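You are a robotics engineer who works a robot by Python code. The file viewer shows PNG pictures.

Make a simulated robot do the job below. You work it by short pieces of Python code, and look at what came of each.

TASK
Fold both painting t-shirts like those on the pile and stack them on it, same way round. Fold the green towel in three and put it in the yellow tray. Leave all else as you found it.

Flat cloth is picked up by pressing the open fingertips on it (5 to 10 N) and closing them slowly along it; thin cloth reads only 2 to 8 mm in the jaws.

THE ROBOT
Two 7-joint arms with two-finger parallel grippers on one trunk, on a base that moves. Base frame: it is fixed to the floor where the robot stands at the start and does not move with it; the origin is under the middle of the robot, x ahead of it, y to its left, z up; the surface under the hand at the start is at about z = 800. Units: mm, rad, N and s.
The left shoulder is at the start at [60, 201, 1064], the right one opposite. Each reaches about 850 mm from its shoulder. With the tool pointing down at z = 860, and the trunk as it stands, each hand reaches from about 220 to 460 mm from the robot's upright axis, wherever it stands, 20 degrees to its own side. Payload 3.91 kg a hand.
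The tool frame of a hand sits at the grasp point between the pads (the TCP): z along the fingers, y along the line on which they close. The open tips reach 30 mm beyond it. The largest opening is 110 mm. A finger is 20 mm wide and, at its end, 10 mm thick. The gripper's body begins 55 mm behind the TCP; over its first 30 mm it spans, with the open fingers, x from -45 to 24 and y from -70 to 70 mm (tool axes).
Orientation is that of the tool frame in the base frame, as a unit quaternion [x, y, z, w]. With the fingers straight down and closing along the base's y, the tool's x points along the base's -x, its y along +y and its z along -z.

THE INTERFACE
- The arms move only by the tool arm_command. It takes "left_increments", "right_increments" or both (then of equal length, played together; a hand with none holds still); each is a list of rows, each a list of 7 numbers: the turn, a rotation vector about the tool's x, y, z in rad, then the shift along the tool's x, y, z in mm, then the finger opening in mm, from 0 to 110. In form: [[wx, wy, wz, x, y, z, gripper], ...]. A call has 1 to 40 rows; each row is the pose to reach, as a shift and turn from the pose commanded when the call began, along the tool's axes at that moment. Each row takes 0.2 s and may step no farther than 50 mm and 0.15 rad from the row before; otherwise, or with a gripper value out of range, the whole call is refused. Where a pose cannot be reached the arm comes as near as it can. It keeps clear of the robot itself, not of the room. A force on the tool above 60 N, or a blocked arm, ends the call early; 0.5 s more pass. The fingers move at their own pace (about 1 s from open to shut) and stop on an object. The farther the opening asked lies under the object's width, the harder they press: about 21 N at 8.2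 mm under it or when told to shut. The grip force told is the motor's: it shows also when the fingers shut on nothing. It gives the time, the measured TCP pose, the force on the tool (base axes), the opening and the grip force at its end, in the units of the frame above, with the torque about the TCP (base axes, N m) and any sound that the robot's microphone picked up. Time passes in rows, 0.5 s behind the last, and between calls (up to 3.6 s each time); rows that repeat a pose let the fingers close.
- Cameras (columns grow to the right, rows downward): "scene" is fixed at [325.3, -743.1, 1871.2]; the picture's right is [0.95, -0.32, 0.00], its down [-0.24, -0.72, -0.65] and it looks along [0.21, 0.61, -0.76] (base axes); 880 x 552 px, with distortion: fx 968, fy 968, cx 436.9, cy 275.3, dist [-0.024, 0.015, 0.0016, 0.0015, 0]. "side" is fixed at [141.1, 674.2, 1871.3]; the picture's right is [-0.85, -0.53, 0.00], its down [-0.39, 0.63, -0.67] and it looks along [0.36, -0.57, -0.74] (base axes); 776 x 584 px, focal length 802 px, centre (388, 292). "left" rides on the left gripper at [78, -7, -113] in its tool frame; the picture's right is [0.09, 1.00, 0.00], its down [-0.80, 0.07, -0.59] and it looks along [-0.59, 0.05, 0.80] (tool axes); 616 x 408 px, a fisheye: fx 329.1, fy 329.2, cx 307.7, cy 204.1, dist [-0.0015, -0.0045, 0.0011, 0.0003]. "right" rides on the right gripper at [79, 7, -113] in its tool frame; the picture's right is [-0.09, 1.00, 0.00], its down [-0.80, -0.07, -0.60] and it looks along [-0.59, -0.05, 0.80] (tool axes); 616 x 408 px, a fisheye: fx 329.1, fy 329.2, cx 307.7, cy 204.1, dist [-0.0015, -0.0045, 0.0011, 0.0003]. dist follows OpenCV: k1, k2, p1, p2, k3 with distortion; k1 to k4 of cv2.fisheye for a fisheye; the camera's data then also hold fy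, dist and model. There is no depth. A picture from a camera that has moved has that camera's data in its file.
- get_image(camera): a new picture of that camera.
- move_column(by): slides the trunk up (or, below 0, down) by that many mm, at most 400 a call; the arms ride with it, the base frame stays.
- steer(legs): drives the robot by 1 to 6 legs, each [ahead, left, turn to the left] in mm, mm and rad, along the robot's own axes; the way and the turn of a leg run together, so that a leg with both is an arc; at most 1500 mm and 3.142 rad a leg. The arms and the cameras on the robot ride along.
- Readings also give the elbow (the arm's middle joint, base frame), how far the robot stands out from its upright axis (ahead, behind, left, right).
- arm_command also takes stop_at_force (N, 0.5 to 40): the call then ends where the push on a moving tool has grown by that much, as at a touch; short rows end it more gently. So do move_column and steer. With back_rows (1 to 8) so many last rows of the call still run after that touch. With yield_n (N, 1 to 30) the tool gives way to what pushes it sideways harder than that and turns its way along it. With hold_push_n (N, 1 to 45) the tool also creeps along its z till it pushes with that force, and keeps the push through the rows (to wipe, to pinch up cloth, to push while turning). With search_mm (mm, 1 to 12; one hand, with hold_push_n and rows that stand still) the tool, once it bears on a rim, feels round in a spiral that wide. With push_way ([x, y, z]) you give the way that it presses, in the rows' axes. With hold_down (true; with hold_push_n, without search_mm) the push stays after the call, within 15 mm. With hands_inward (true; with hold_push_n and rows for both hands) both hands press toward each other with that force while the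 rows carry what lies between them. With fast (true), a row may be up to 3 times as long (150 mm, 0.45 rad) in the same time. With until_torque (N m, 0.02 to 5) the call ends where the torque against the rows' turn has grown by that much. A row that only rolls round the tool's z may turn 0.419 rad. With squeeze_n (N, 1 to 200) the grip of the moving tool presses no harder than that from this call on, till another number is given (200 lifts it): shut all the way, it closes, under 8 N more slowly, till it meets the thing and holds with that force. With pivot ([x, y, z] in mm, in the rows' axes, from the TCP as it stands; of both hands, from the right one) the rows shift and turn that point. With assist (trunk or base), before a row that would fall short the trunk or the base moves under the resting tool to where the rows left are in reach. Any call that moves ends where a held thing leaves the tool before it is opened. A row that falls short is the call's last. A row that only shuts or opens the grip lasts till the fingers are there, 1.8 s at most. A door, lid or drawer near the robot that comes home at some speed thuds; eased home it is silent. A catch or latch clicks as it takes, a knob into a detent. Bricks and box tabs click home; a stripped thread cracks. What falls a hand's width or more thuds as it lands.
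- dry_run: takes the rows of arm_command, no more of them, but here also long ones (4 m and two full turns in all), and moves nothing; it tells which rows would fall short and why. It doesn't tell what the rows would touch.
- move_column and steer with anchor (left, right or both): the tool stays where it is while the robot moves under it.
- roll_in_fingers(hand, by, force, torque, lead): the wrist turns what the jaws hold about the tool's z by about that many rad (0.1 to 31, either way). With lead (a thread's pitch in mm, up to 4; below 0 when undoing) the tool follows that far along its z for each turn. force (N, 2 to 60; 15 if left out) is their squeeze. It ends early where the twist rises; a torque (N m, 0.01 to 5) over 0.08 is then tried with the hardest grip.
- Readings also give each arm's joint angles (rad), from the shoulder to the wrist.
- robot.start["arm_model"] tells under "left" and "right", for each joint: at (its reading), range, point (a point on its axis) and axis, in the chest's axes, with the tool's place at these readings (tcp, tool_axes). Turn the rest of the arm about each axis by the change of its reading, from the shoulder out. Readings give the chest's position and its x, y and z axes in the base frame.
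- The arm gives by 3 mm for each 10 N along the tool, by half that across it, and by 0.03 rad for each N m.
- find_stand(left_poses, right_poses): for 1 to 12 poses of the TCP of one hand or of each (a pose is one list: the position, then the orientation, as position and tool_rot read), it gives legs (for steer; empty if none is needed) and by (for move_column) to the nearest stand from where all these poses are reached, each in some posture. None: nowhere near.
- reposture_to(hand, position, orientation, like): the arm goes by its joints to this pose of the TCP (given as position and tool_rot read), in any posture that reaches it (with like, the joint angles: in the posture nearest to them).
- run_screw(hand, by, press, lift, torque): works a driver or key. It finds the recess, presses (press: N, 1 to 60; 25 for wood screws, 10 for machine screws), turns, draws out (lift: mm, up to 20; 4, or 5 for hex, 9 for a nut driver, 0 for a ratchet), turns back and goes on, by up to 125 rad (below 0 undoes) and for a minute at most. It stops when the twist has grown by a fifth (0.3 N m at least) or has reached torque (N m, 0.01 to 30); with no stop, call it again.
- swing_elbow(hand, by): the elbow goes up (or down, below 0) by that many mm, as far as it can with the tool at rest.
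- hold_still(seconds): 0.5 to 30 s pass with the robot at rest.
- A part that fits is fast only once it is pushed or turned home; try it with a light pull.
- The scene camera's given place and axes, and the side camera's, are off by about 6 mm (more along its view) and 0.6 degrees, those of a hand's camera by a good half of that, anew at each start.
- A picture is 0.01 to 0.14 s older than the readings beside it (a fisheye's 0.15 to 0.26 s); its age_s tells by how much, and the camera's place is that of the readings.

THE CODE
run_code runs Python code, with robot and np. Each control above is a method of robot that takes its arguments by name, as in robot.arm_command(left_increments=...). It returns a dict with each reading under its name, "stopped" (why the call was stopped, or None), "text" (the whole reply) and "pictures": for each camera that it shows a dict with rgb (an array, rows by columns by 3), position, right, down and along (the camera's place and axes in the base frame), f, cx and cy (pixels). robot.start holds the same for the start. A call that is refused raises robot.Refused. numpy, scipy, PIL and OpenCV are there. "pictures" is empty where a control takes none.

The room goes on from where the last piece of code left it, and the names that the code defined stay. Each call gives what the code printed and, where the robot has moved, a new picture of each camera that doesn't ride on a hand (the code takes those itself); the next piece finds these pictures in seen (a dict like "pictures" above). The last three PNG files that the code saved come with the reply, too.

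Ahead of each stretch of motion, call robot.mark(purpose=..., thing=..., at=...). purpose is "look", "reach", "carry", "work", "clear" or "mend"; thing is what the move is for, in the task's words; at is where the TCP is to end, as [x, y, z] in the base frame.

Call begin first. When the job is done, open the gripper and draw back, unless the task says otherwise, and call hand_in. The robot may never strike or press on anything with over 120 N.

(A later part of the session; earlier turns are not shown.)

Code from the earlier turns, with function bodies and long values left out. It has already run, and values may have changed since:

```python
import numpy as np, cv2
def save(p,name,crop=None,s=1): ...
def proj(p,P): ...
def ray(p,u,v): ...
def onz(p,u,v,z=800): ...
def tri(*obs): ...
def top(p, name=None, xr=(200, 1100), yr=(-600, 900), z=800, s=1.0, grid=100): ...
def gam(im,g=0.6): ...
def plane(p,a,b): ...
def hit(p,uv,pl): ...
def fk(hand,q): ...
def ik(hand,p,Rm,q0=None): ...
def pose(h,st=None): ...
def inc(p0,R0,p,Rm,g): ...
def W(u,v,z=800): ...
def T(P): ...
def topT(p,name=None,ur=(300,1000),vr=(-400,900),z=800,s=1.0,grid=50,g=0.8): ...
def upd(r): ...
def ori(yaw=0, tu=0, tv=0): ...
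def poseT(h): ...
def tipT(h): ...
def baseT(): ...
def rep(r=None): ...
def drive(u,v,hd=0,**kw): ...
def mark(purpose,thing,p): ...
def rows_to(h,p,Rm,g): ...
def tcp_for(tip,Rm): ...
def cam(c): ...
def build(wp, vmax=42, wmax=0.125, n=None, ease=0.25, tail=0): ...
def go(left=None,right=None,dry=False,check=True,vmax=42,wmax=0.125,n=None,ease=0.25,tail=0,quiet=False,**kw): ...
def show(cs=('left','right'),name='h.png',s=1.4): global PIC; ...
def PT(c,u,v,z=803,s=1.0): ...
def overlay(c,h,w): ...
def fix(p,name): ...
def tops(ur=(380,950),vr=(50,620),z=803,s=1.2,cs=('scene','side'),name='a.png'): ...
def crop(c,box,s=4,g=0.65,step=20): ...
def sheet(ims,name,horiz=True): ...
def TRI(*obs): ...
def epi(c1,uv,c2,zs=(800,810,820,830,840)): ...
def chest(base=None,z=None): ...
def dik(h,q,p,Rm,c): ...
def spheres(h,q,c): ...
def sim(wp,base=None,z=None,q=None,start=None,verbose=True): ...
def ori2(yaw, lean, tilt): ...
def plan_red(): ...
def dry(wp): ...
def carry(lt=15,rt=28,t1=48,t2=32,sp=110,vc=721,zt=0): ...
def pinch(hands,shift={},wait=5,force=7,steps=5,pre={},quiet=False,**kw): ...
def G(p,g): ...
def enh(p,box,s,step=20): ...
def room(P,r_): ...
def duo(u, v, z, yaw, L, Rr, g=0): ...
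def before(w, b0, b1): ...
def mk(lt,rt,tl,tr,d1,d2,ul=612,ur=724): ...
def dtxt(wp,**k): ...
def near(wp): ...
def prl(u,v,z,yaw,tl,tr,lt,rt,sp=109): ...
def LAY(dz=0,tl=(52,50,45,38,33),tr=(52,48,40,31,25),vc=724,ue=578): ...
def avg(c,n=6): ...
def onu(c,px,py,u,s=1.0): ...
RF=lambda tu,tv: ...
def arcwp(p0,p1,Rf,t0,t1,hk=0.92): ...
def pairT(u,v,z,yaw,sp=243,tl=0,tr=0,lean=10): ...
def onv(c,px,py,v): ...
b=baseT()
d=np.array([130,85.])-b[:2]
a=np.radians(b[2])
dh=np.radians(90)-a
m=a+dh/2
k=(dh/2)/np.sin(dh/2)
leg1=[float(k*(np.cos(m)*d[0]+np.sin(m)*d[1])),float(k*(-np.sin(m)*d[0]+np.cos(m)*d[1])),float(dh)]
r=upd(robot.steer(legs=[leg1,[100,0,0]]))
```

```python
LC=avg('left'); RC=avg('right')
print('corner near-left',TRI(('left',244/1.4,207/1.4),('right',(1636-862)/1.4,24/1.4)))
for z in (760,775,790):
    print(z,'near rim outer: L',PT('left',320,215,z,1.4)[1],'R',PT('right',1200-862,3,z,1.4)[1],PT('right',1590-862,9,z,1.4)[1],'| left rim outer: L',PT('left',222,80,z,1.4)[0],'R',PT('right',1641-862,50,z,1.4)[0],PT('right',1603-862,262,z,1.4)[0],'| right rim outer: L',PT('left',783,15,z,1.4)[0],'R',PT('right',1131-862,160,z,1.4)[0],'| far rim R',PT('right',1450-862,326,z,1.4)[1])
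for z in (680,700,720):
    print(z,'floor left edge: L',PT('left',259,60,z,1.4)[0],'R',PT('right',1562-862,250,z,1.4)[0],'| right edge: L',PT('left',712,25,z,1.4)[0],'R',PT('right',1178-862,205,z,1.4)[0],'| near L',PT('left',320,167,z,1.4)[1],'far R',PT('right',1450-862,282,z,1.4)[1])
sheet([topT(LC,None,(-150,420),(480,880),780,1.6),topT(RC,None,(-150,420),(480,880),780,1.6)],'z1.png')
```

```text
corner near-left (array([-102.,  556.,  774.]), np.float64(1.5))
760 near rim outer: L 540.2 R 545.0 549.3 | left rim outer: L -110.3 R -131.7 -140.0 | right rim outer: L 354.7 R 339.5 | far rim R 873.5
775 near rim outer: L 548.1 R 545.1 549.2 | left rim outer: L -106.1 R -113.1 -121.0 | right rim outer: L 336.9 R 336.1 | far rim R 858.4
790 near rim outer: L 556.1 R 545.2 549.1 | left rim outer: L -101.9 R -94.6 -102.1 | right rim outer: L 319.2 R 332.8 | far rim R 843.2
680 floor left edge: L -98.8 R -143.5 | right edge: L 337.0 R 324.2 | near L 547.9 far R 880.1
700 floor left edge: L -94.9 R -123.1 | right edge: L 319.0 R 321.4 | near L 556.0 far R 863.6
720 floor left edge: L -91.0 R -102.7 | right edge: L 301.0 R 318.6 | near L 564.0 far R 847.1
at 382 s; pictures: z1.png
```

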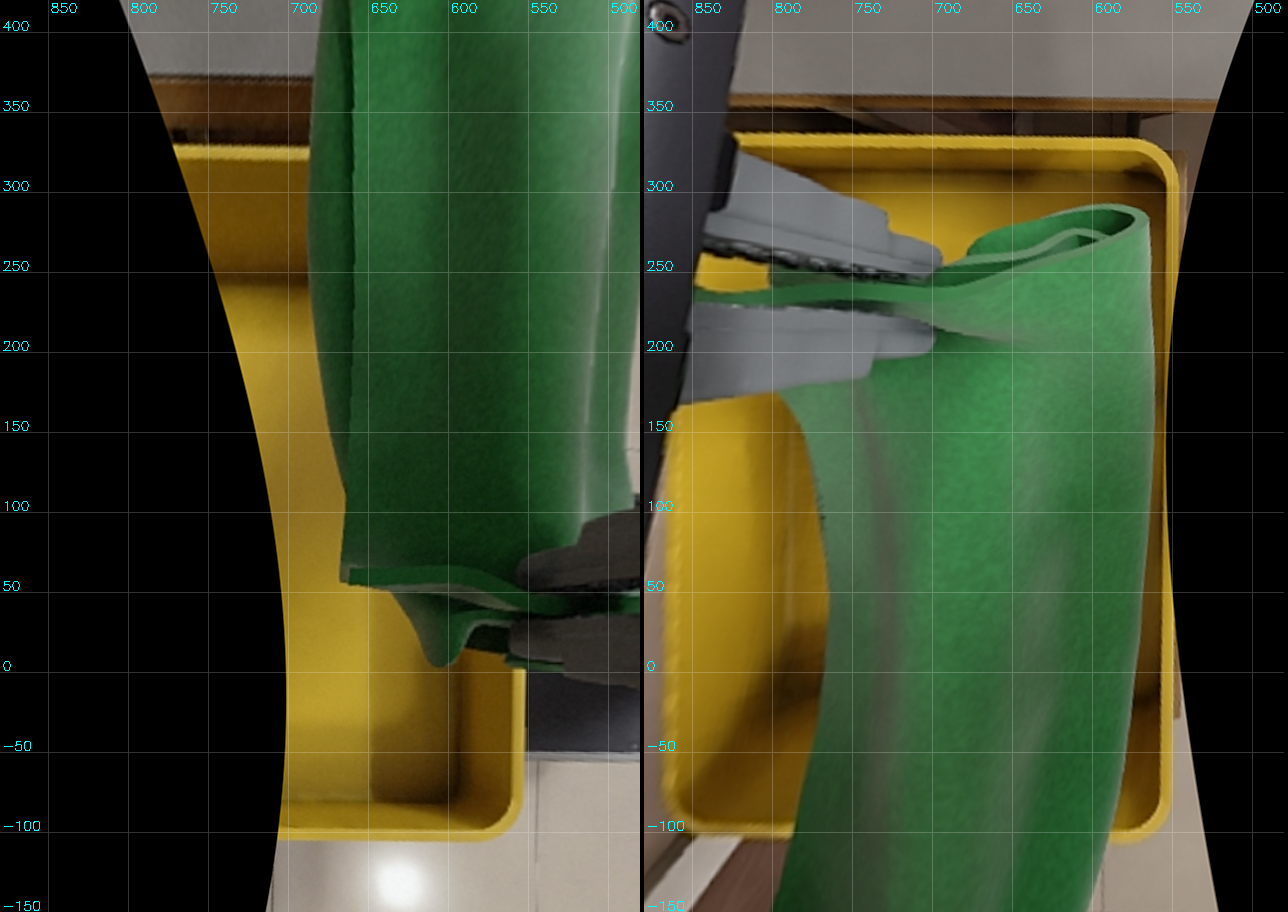

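```python
ps=[pairT(120,680,915,0,243,0,0,10),pairT(116,697,850,0,243,0,0,10),pairT(116,698,775,0,243,0,0,10),pairT(116,698,742,0,243,0,0,10)]
wpP={'left':[p[0] for p in ps],'right':[p[1] for p in ps]}
_=sim(wpP); t=dtxt(wpP,vmax=24); print(t)
if 'every row' in t:
    mark('carry','green towel',(116,698,722))
    r=go(**wpP,vmax=24)
    show()
```

```text
0 arm-arm 126 | l err 0 cup/wallL/wallB/tab [621  71 882 180] q [ 0.6  1.2  1.2  1.7 -1.3  1.3 -2.2] | r err 0 cup/wallL/wallB/tab [310 112 542 180] q [-0.9  1.4 -1.5  1.7 -1.9 -1.3  2.4]
1 arm-arm 127 | l err 0 cup/wallL/wallB/tab [641  54 892 115] q [ 0.6  1.3  1.1  1.6 -1.4  1.2 -2.3] | r err 0 cup/wallL/wallB/tab [310  95 542 115] q [-0.8  1.5 -1.4  1.6 -1.8 -1.2  2.4]
2 arm-arm 127 | l err 0 cup/wallL/wallB/tab [658  53 895  40] q [ 0.7  1.4  1.   1.6 -1.5  1.1 -2.3] | r err 0 cup/wallL/wallB/tab [310  94 542  40] q [-0.7  1.6 -1.3  1.5 -1.6 -1.1  2.4]
3 arm-arm 127 | l err 0 cup/wallL/wallB/tab [658  53 895   7] q [ 0.7  1.5  1.   1.5 -1.5  1.1 -2.3] | r err 0 cup/wallL/wallB/tab [310  94 542   7] q [-0.7  1.7 -1.2  1.5 -1.6 -1.1  2.4]
every row is in reach
  > left joints allow a turn about the tool's z of: [0.698, -5.236]
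  > right joints allow a turn about the tool's z of: [0.524, -5.411]
left tcp [-10.2 697.4 772. ] tip [ -4.9 697.4 742.5] z [ 0.17  0.   -0.98] F [ 0.  -0.1 -0.3] w 6.2 15.8 q [ 0.66  1.46  0.96  1.52 -1.55  1.09 -2.29] elb [-277.  513. 1079.]
right tcp [242.8 698.  771. ] tip [237.6 698.  741.5] z [-0.17  0.   -0.98] F [-0.5  0.2  0.5] w 9.3 16.5 q [-0.71  1.69 -1.22  1.5  -1.6  -1.09  2.36] elb [ 113.  499. 1151.]
t 385.2 base [129.5 187.5  89.9] chest z 1114.0 out [620.0, 290.0, 480.0, 300.0]
at 385 s; pictures: scene, side, h.png
```

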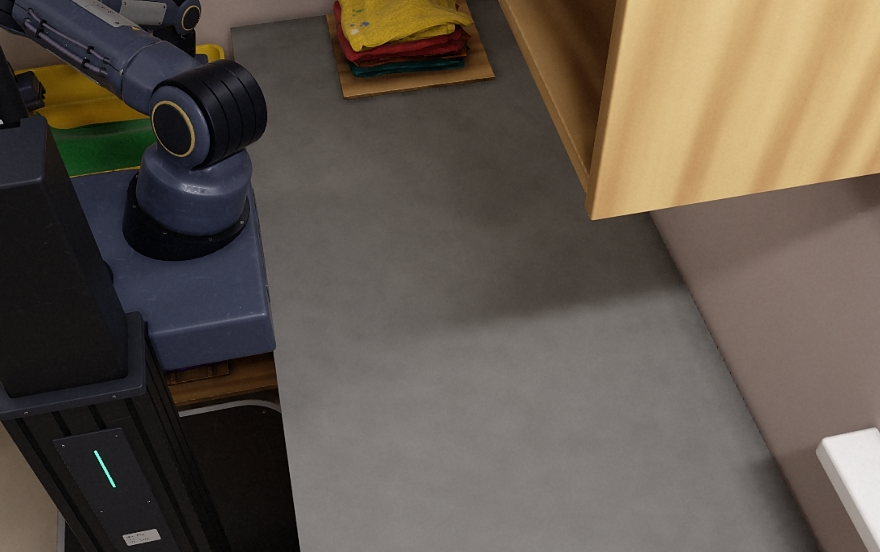

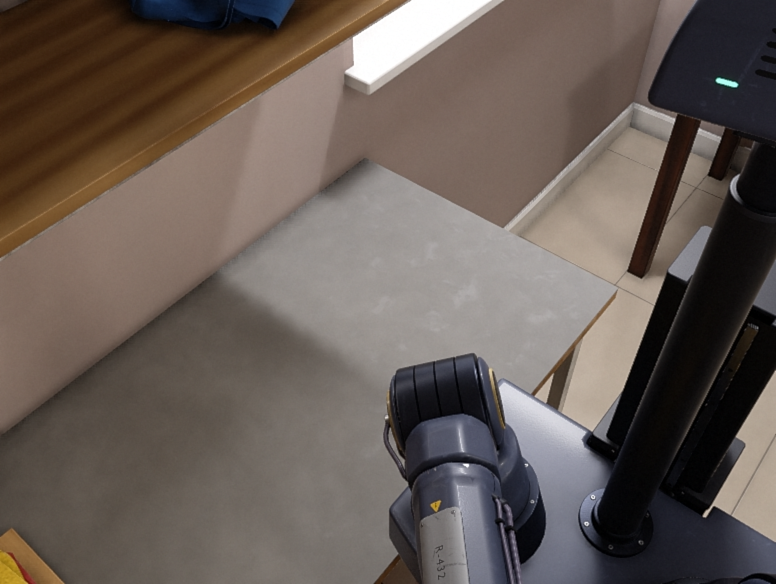

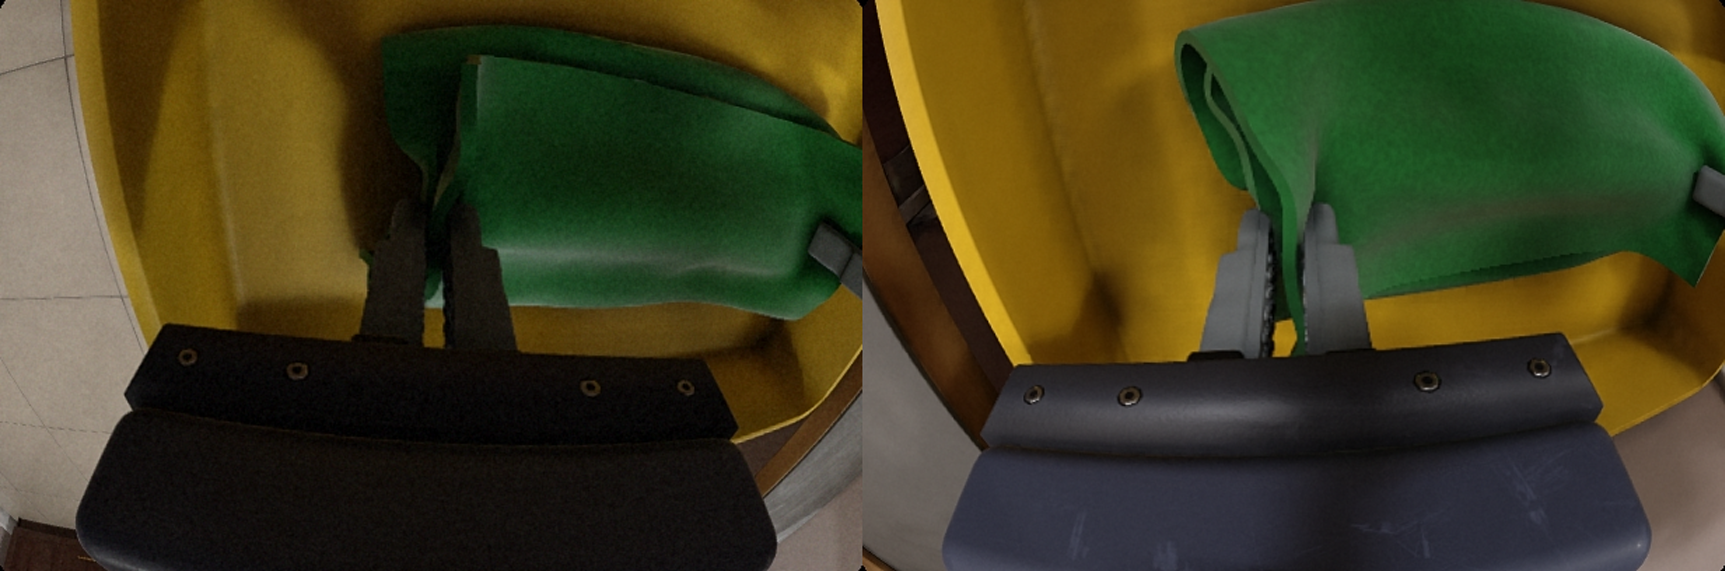

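```python
import inspect
show()
```

```text
at 385 s; pictures: h.png
```

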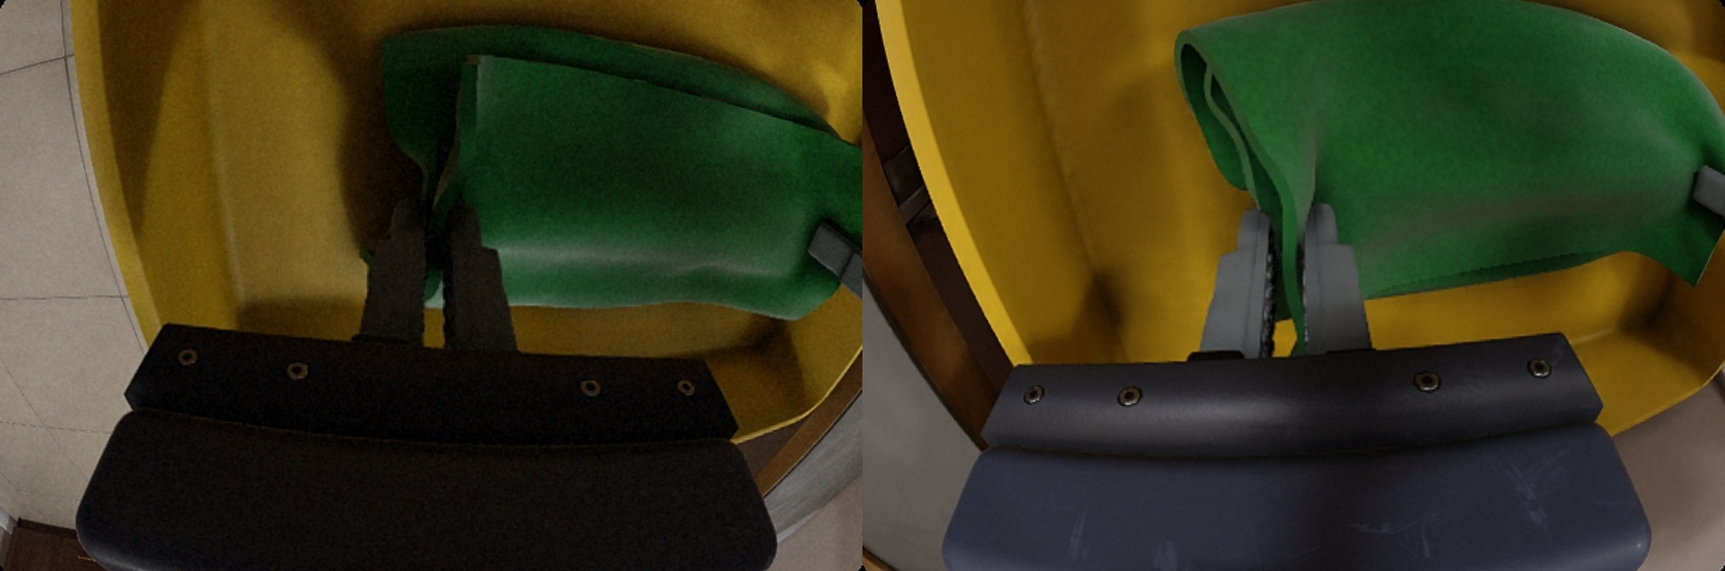

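```python
mark('carry','green towel',(116,698,750))
L,R_=pairT(116,698,721,0,247,0,0,10)
r=go(left=[L],right=[R_],vmax=8,stop_at_force=4)
show()
```

```text
> left joints allow a turn about the tool's z of: [0.698, -5.236]
  > right joints allow a turn about the tool's z of: [0.524, -5.411]
left tcp [-12.7 698.1 750.3] tip [ -7.3 698.2 720.8] z [ 0.18  0.   -0.98] F [ 1.2 -0.2 -0.2] w 6.2 15.0 q [ 0.66  1.49  0.93  1.49 -1.56  1.06 -2.3 ] elb [-274.  513. 1068.]
right tcp [244.  698.  750.6] tip [238.7 698.  721.1] z [-0.18  0.   -0.98] F [-1.5  0.   0.5] w 9.3 16.8 q [-0.68  1.72 -1.2   1.47 -1.58 -1.06  2.35] elb [ 117.  505. 1138.]
t 386.8 base [129.5 187.5  89.9] chest z 1114.0 out [620.0, 290.0, 480.0, 300.0]
at 387 s; pictures: scene, side, h.png
```

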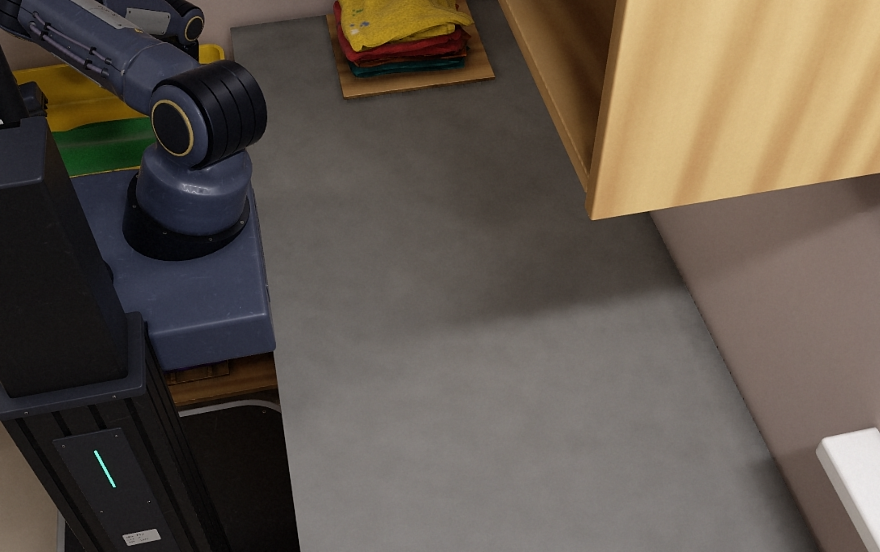

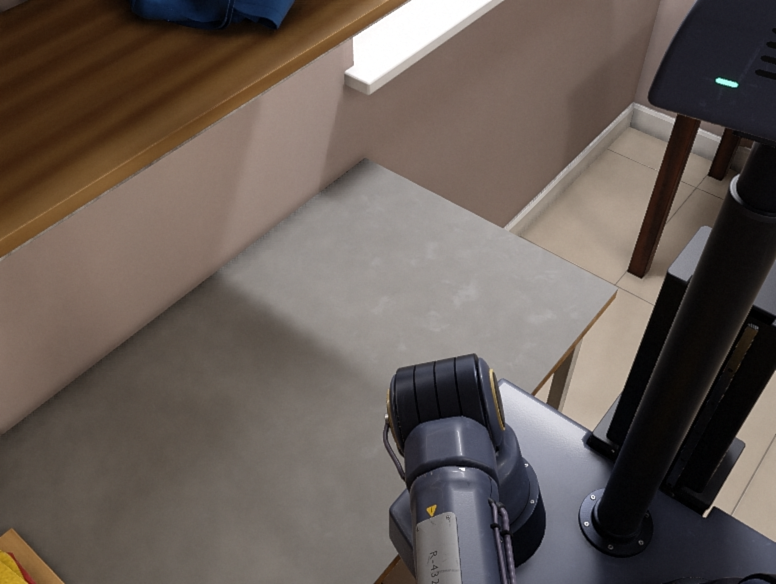

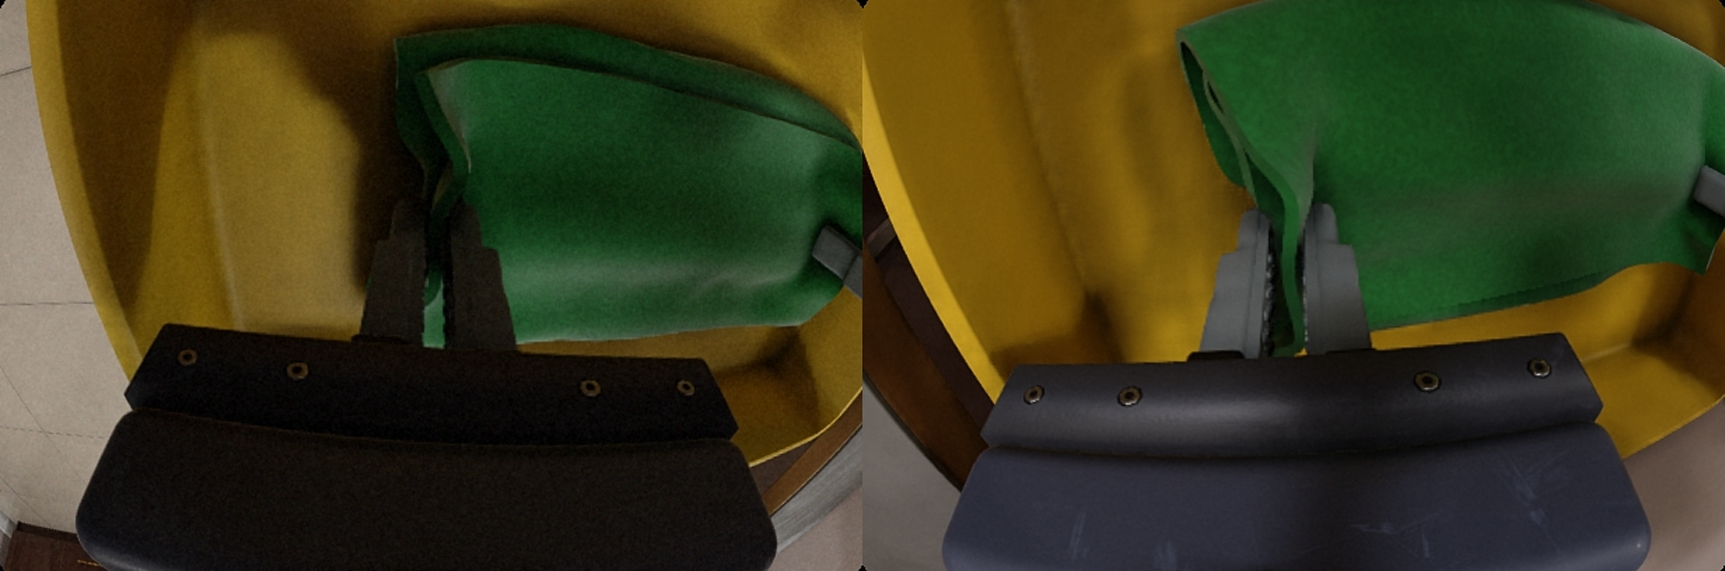

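```python
mark('clear','green towel',(116,698,830))
wl=[];wr=[]
for sp,z,ln,g in((253,722,9,17),(274,727,6,22),(298,742,3,27),(306,790,3,30)):
    L,R_=pairT(116,698,z,0,sp,0,0,ln)
    wl.append((L[0],L[1],g)); wr.append((R_[0],R_[1],g))
r=go(left=wl,right=wr,vmax=12,n=11)
show()
```

```text
> left joints allow a turn about the tool's z of: [0.698, -5.236]
  > right joints allow a turn about the tool's z of: [0.524, -5.934]
left tcp [-38.9 698.7 820. ] tip [-37.4 698.5 790. ] z [ 0.05 -0.01 -1.  ] F [-0.4 -0.1  0.1] w 30.4 0.0 q [ 0.63  1.33  0.97  1.57 -1.5   1.22 -2.25] elb [-280.  513. 1123.]
right tcp [271.1 698.1 821.2] tip [269.6 698.  791.2] z [-0.05 -0.   -1.  ] F [-0.1  0.4  0.2] w 29.8 0.0 q [-0.77  1.64 -1.34  1.56 -1.73 -1.13  2.41] elb [ 102.  485. 1170.]
t 389.5 base [129.5 187.5  89.9] chest z 1112.1 out [620.0, 290.0, 490.0, 300.0]
at 390 s; pictures: scene, side, h.png
```

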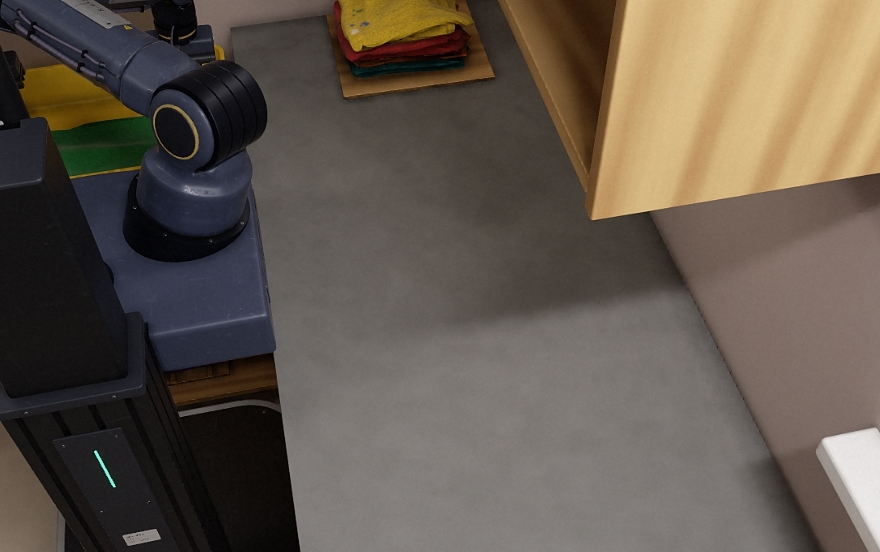

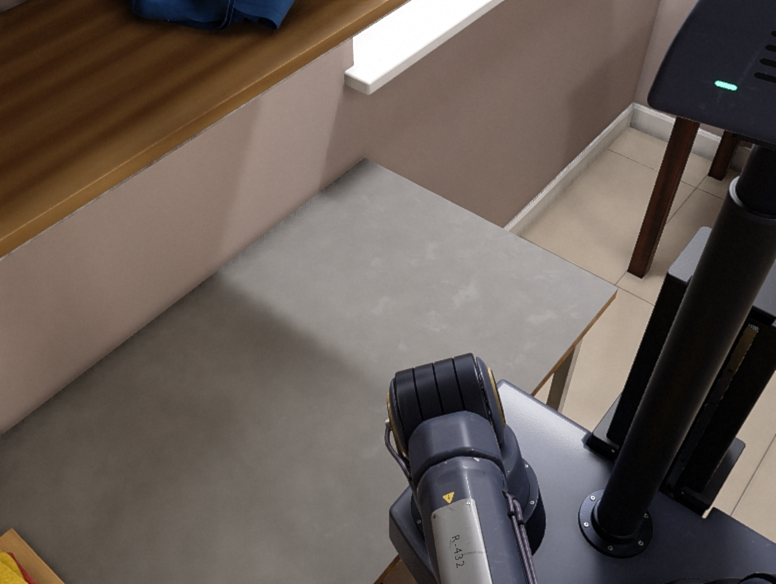

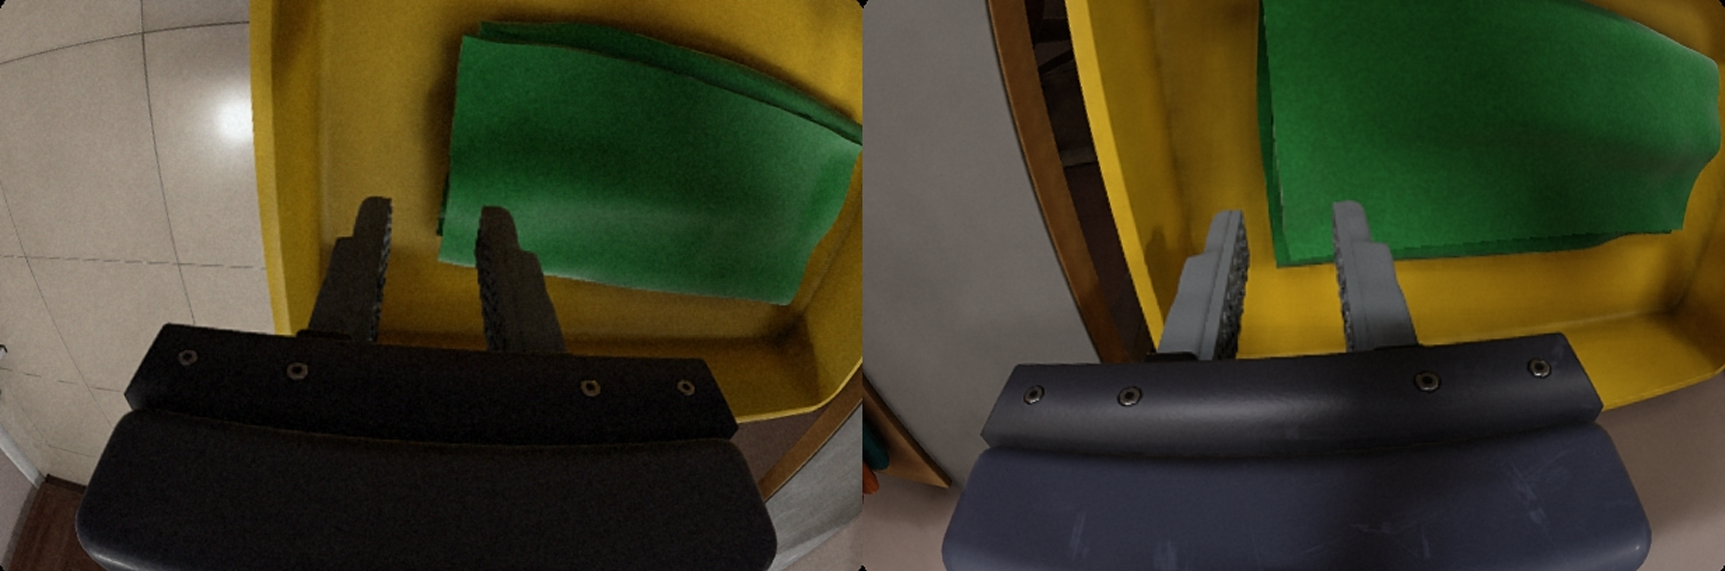

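```python
mark('clear','green towel',(116,640,960))
wl=[];wr=[]
for v,z,sp,g in((690,850,306,50),(640,930,306,70)):
    L,R_=pairT(116,v,z,0,sp,0,0,3)
    wl.append((L[0],L[1],g)); wr.append((R_[0],R_[1],g))
r=go(left=wl,right=wr,vmax=32)
show()
```

```text
> left joints allow a turn about the tool's z of: [0.873, -6.283]
  > right joints allow a turn about the tool's z of: [0.698, -5.934]
left tcp [-38.2 639.3 959.7] tip [-36.5 639.4 929.7] z [ 0.06  0.   -1.  ] F [-0.7  0.  -0.7] w 68.5 0.1 q [ 0.7   1.02  1.21  1.84 -1.27  1.37 -2.15] elb [-306.  468. 1214.]
right tcp [270.3 638.7 959.3] tip [268.7 638.8 929.3] z [-0.05  0.   -1.  ] F [0.3 0.2 0.1] w 71.0 0.0 q [-1.03  1.41 -1.54  1.82 -1.93 -1.29  2.38] elb [  81.  417. 1261.]
t 391.6 base [129.5 187.5  89.9] chest z 1112.1 out [560.0, 290.0, 510.0, 300.0]
at 392 s; pictures: scene, side, h.png
```

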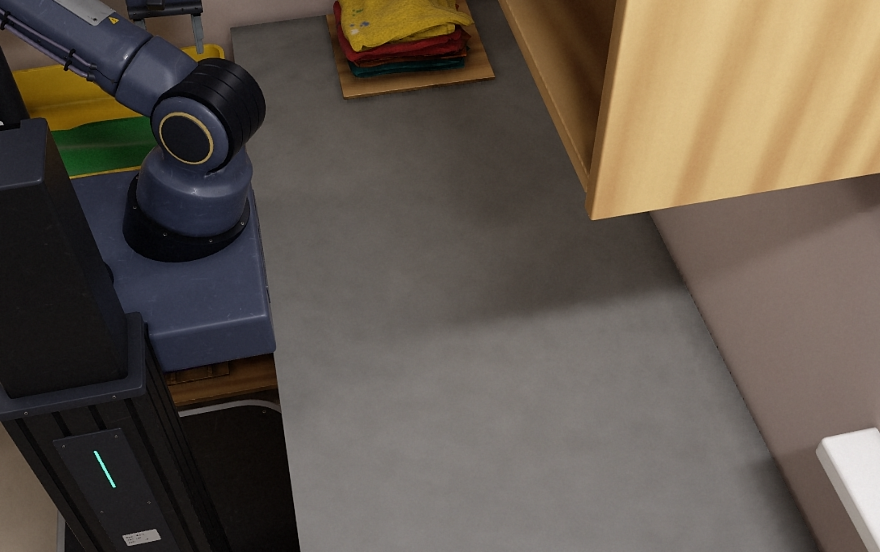

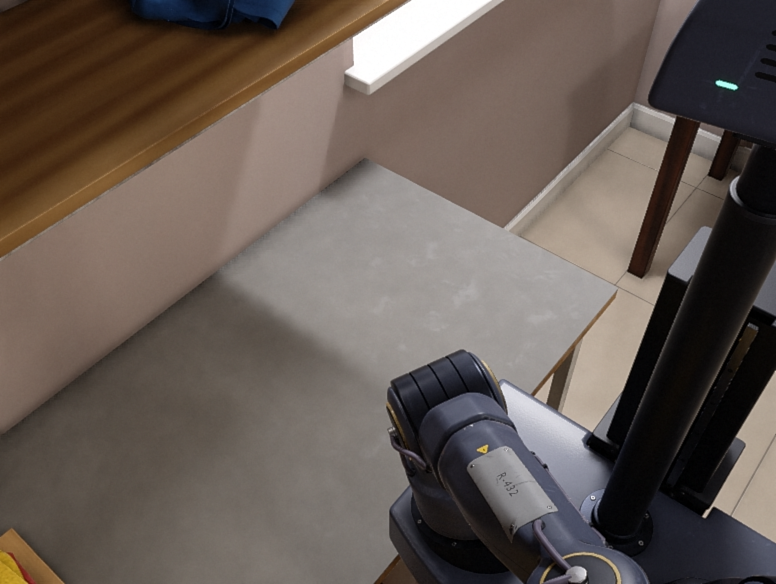

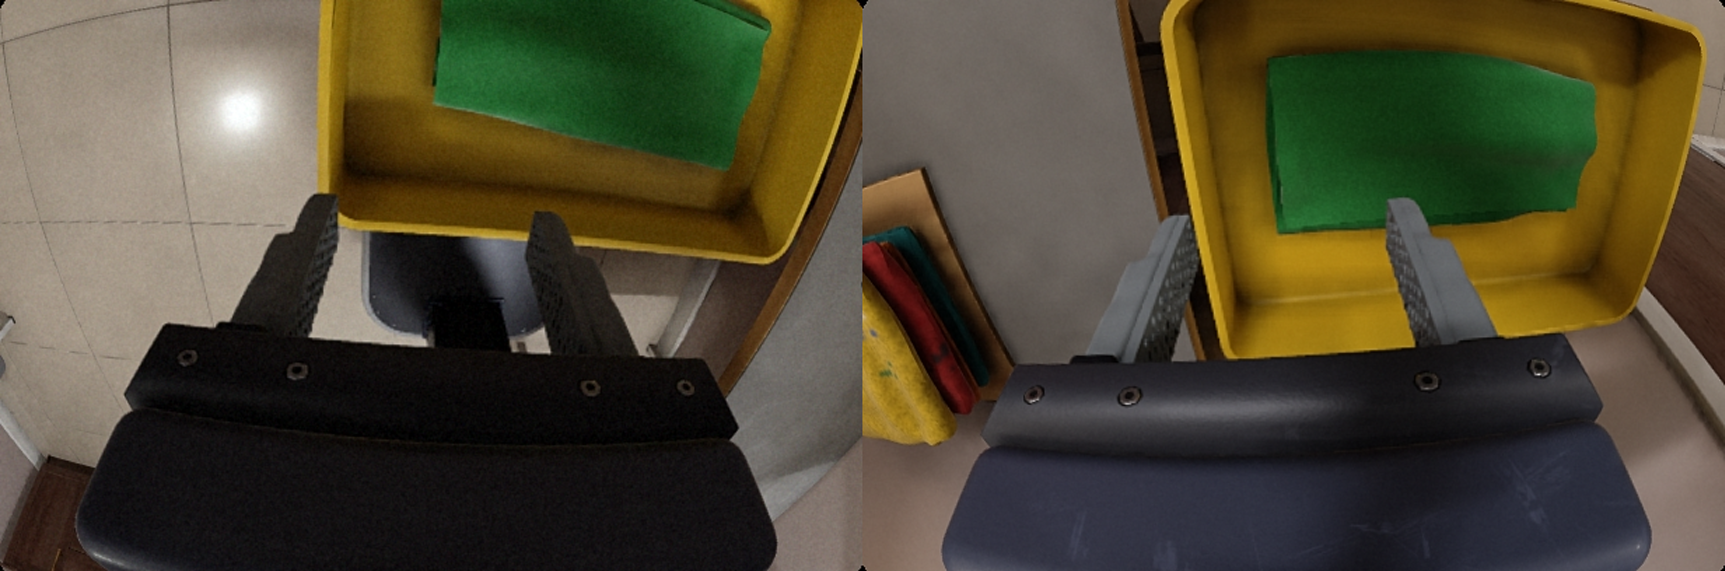

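```python
from PIL import Image
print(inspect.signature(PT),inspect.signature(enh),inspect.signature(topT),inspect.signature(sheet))
for nm,(px,py) in dict(a=(1272-862,58),b=(1593-862,82),c=(1575-862,209),d=(1279-862,233)).items():
    try: print(nm,np.round(PT('right',px,py,712,1.4)))
    except Exception as e: print('err',e)
pr=avg('right'); ps=avg('scene')
rg=lambda p:(p['rgb'] if isinstance(p,dict) else p)
a=Image.fromarray(np.clip(rg(pr),0,255).astype('uint8')).crop((200,0,616,270)).resize((1248,810),Image.LANCZOS); a.save('tow.png')
s0=robot.start['pictures']['scene']['rgb']
b=np.hstack([np.array(Image.fromarray(np.clip(x,0,255).astype('uint8')).crop((300,0,520,110)).resize((880,440),Image.LANCZOS)) for x in (s0,rg(ps))]); Image.fromarray(b).save('pile.png')
c=np.vstack([np.hstack([s0,np.clip(rg(ps),0,255).astype('uint8')]),np.hstack([np.pad(x,((0,0),(0,104),(0,0))) for x in (robot.start['pictures']['side']['rgb'],PIC['side']['rgb'])])]); Image.fromarray(c).save('cmp.png')
```

```text
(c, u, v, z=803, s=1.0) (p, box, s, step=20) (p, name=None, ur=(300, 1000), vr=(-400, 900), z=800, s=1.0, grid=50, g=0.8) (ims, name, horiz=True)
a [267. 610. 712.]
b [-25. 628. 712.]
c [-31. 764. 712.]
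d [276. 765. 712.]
at 392 s; pictures: tow.png, pile.png, cmp.png
```

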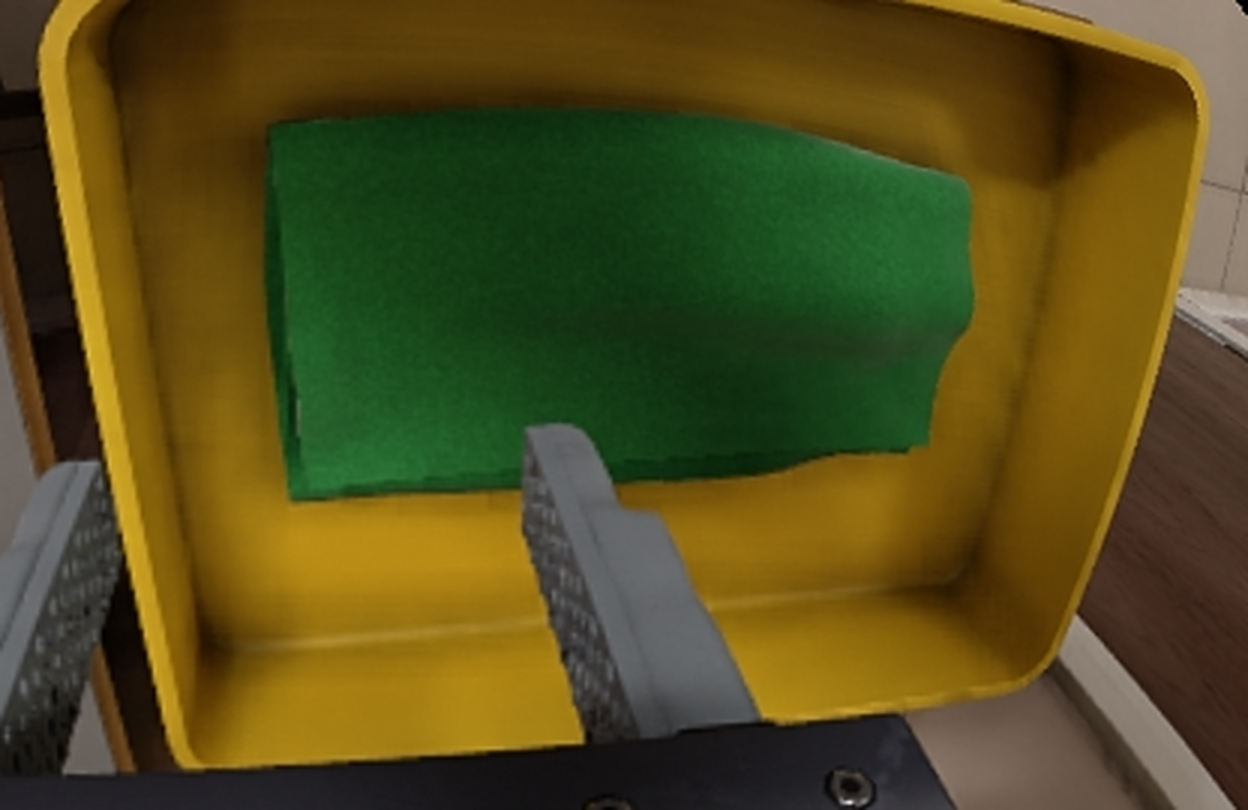

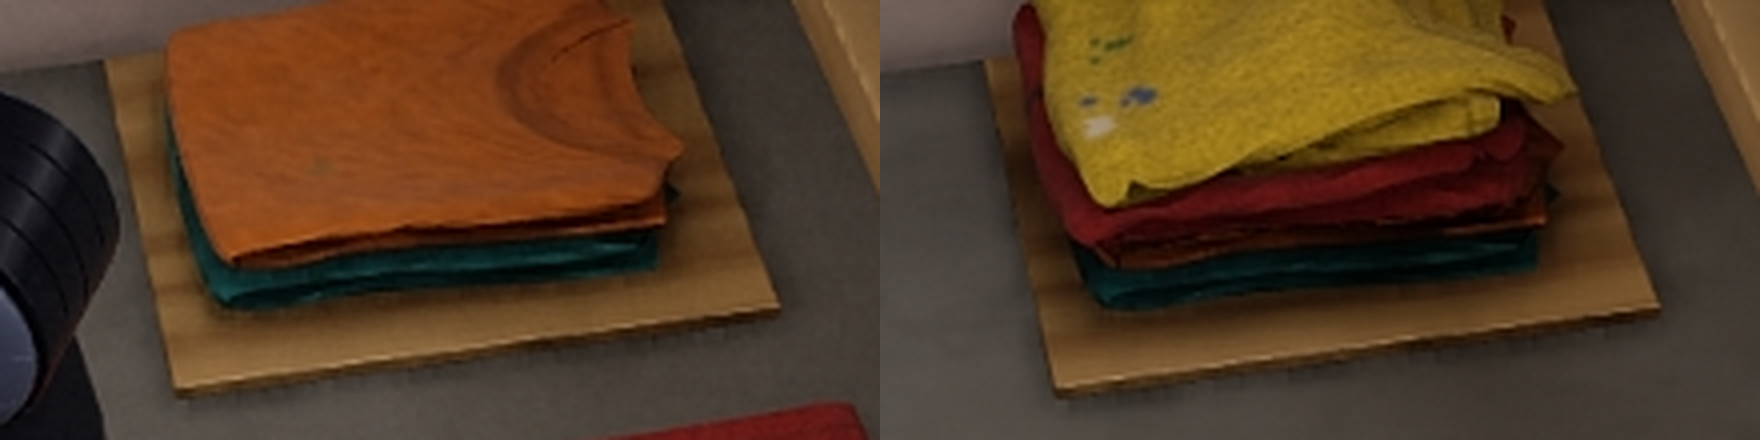

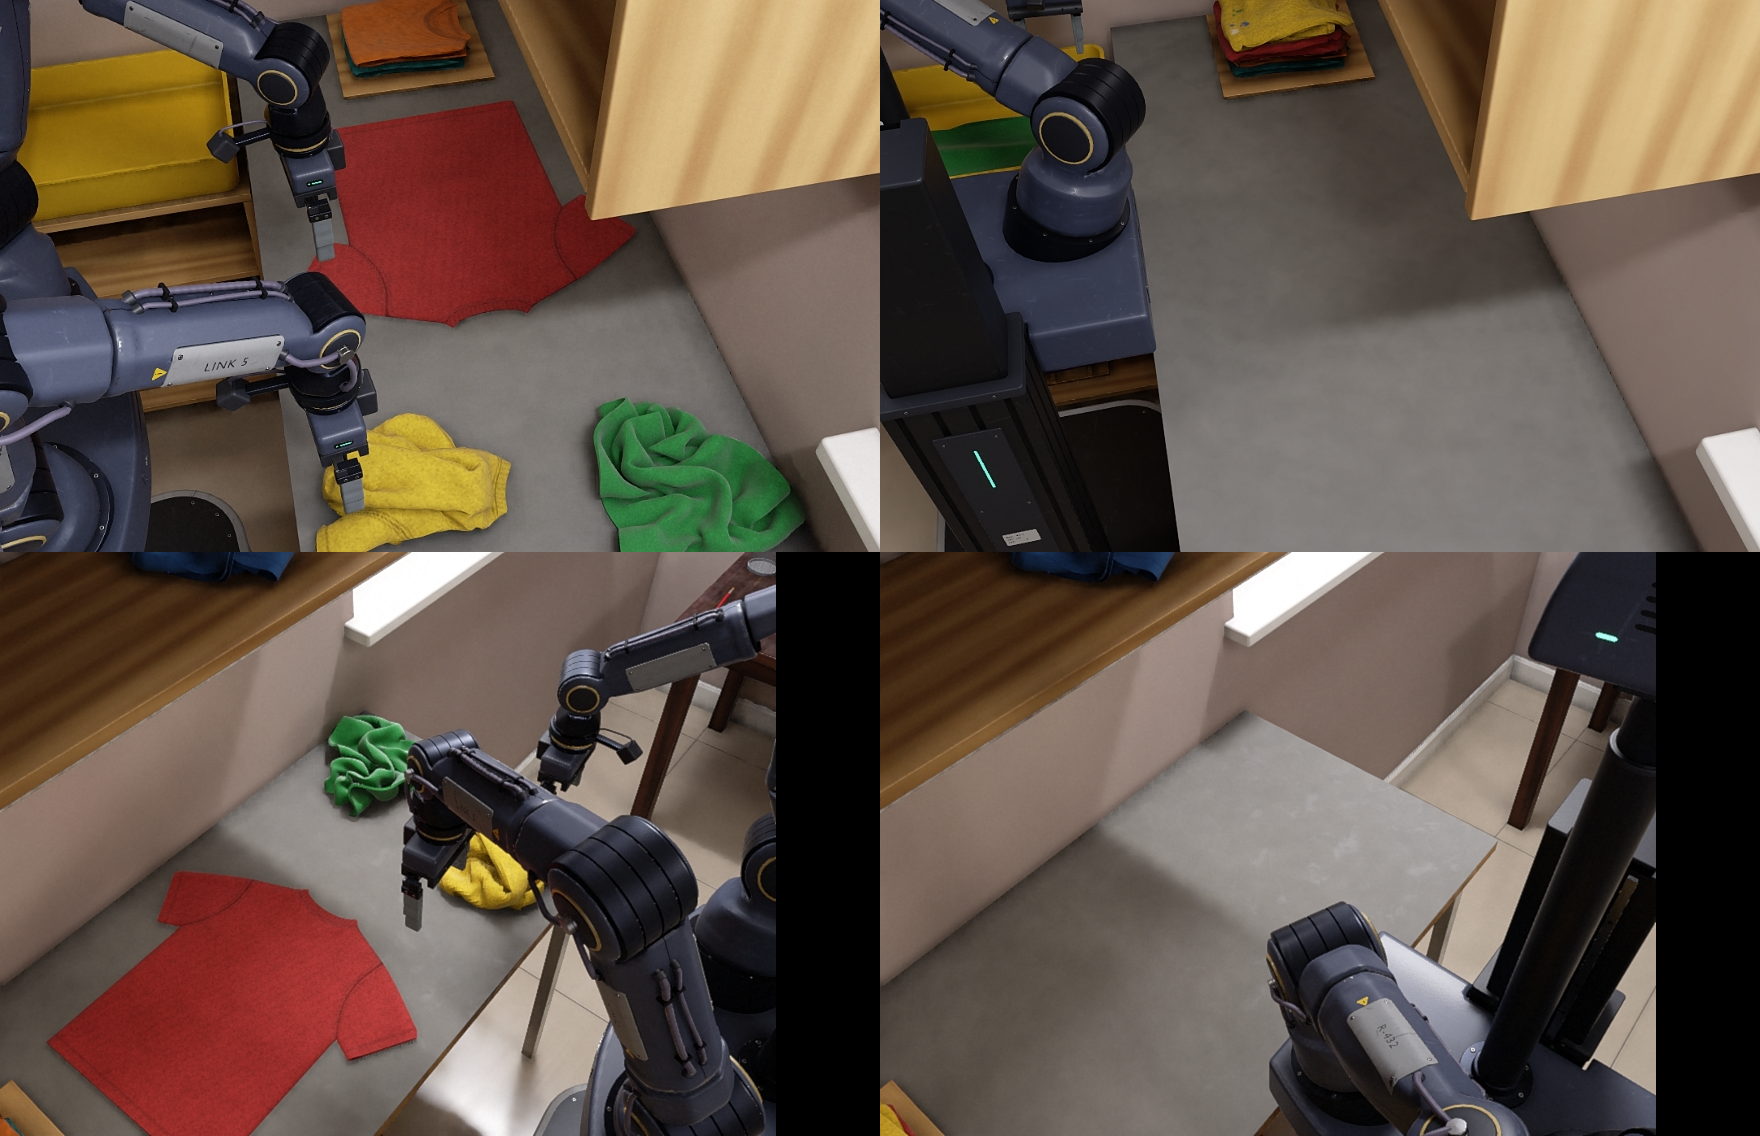

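```python
pl=avg('left')
def crop(p,box,s,g=0.7):
    x=np.clip(rg(p),0,255).astype(float)/255
    x=(x**g*255).astype('uint8')
    return Image.fromarray(x).crop(box).resize((int((box[2]-box[0])*s),int((box[3]-box[1])*s)),Image.LANCZOS)
crop(pl,(290,0,570,140),5).save('l.png'); crop(pr,(430,20,550,170),6).save('r.png')
```

```text
(*obs)
at 392 s; pictures: l.png, r.png
```

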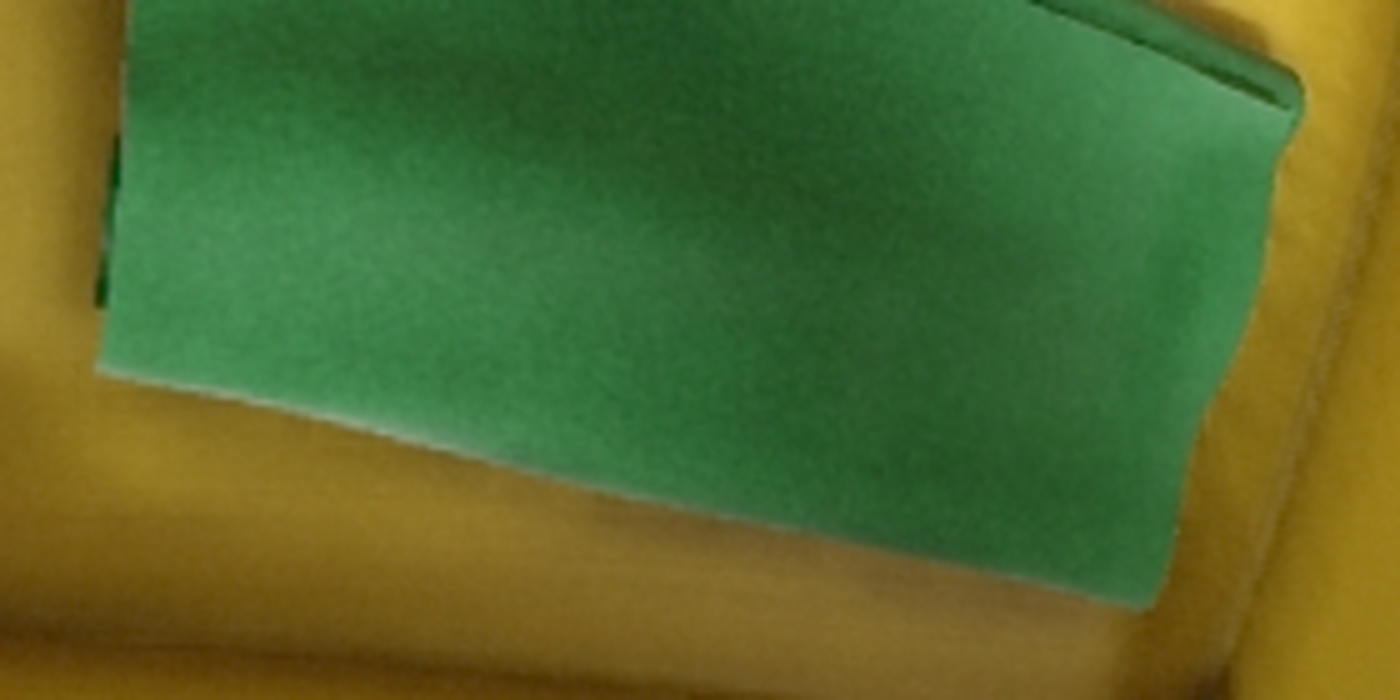

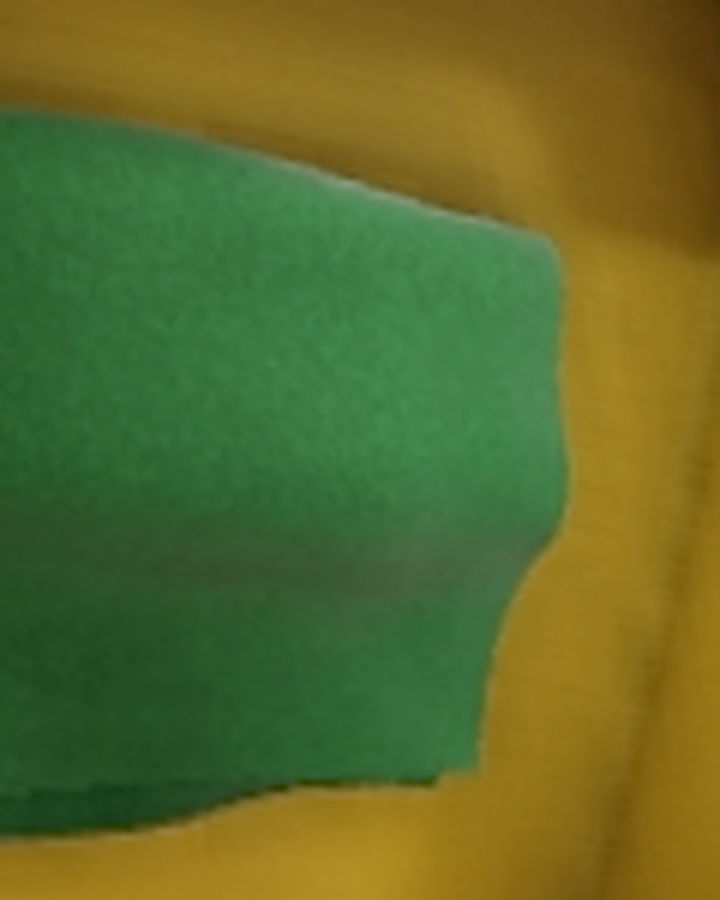

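```python
print('near-left',TRI(('left',290+98/5,372/5),('right',430+550/6,20+238/6)))
print('near-right',TRI(('left',290+1148/5,606/5),('right',200+270/3,126/3)))
print('far-right',TRI(('left',290+1298/5,85/5),('right',200+291/3,499/3)))
for px,py in((550,238),(560,330),(568,480),(550,540),(500,630),(475,772)):
    print((px,py),[tuple(np.round(PT('right',430+px/6,20+py/6,z,1.0)).astype(int).tolist()) for z in(705,715,725,735,745)])
for px,py in((98,372),(115,200),(128,2)):
    print('L',[tuple(np.round(PT('left',290+px/5,py/5,z,1.0)).astype(int).tolist()) for z in(710,735)])
```

```text
near-left (array([-26., 630., 710.]), np.float64(0.1))
near-right (array([270., 610., 709.]), np.float64(0.0))
far-right (array([277., 768., 704.]), np.float64(1.2))
(550, 238) [(-30, 631, 705), (-22, 629, 715), (-14, 627, 725), (-6, 625, 735), (2, 623, 745)]
(560, 330) [(-37, 653, 705), (-29, 650, 715), (-20, 648, 725), (-12, 645, 735), (-4, 642, 745)]
(568, 480) [(-47, 689, 705), (-38, 686, 715), (-30, 682, 725), (-21, 678, 735), (-13, 675, 745)]
(550, 540) [(-45, 704, 705), (-36, 700, 715), (-28, 696, 725), (-19, 692, 735), (-11, 689, 745)]
(500, 630) [(-34, 728, 705), (-26, 723, 715), (-18, 719, 725), (-10, 714, 735), (-1, 710, 745)]
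(475, 772) [(-36, 766, 705), (-28, 761, 715), (-20, 755, 725), (-11, 750, 735), (-3, 744, 745)]
L [(-26, 631, 710), (-28, 637, 735)]
L [(-26, 670, 710), (-28, 673, 735)]
L [(-28, 714, 710), (-29, 714, 735)]
at 392 s; pictures: none, as the robot has not moved
```

Request:
hand_in()

```text
Handed in.
```

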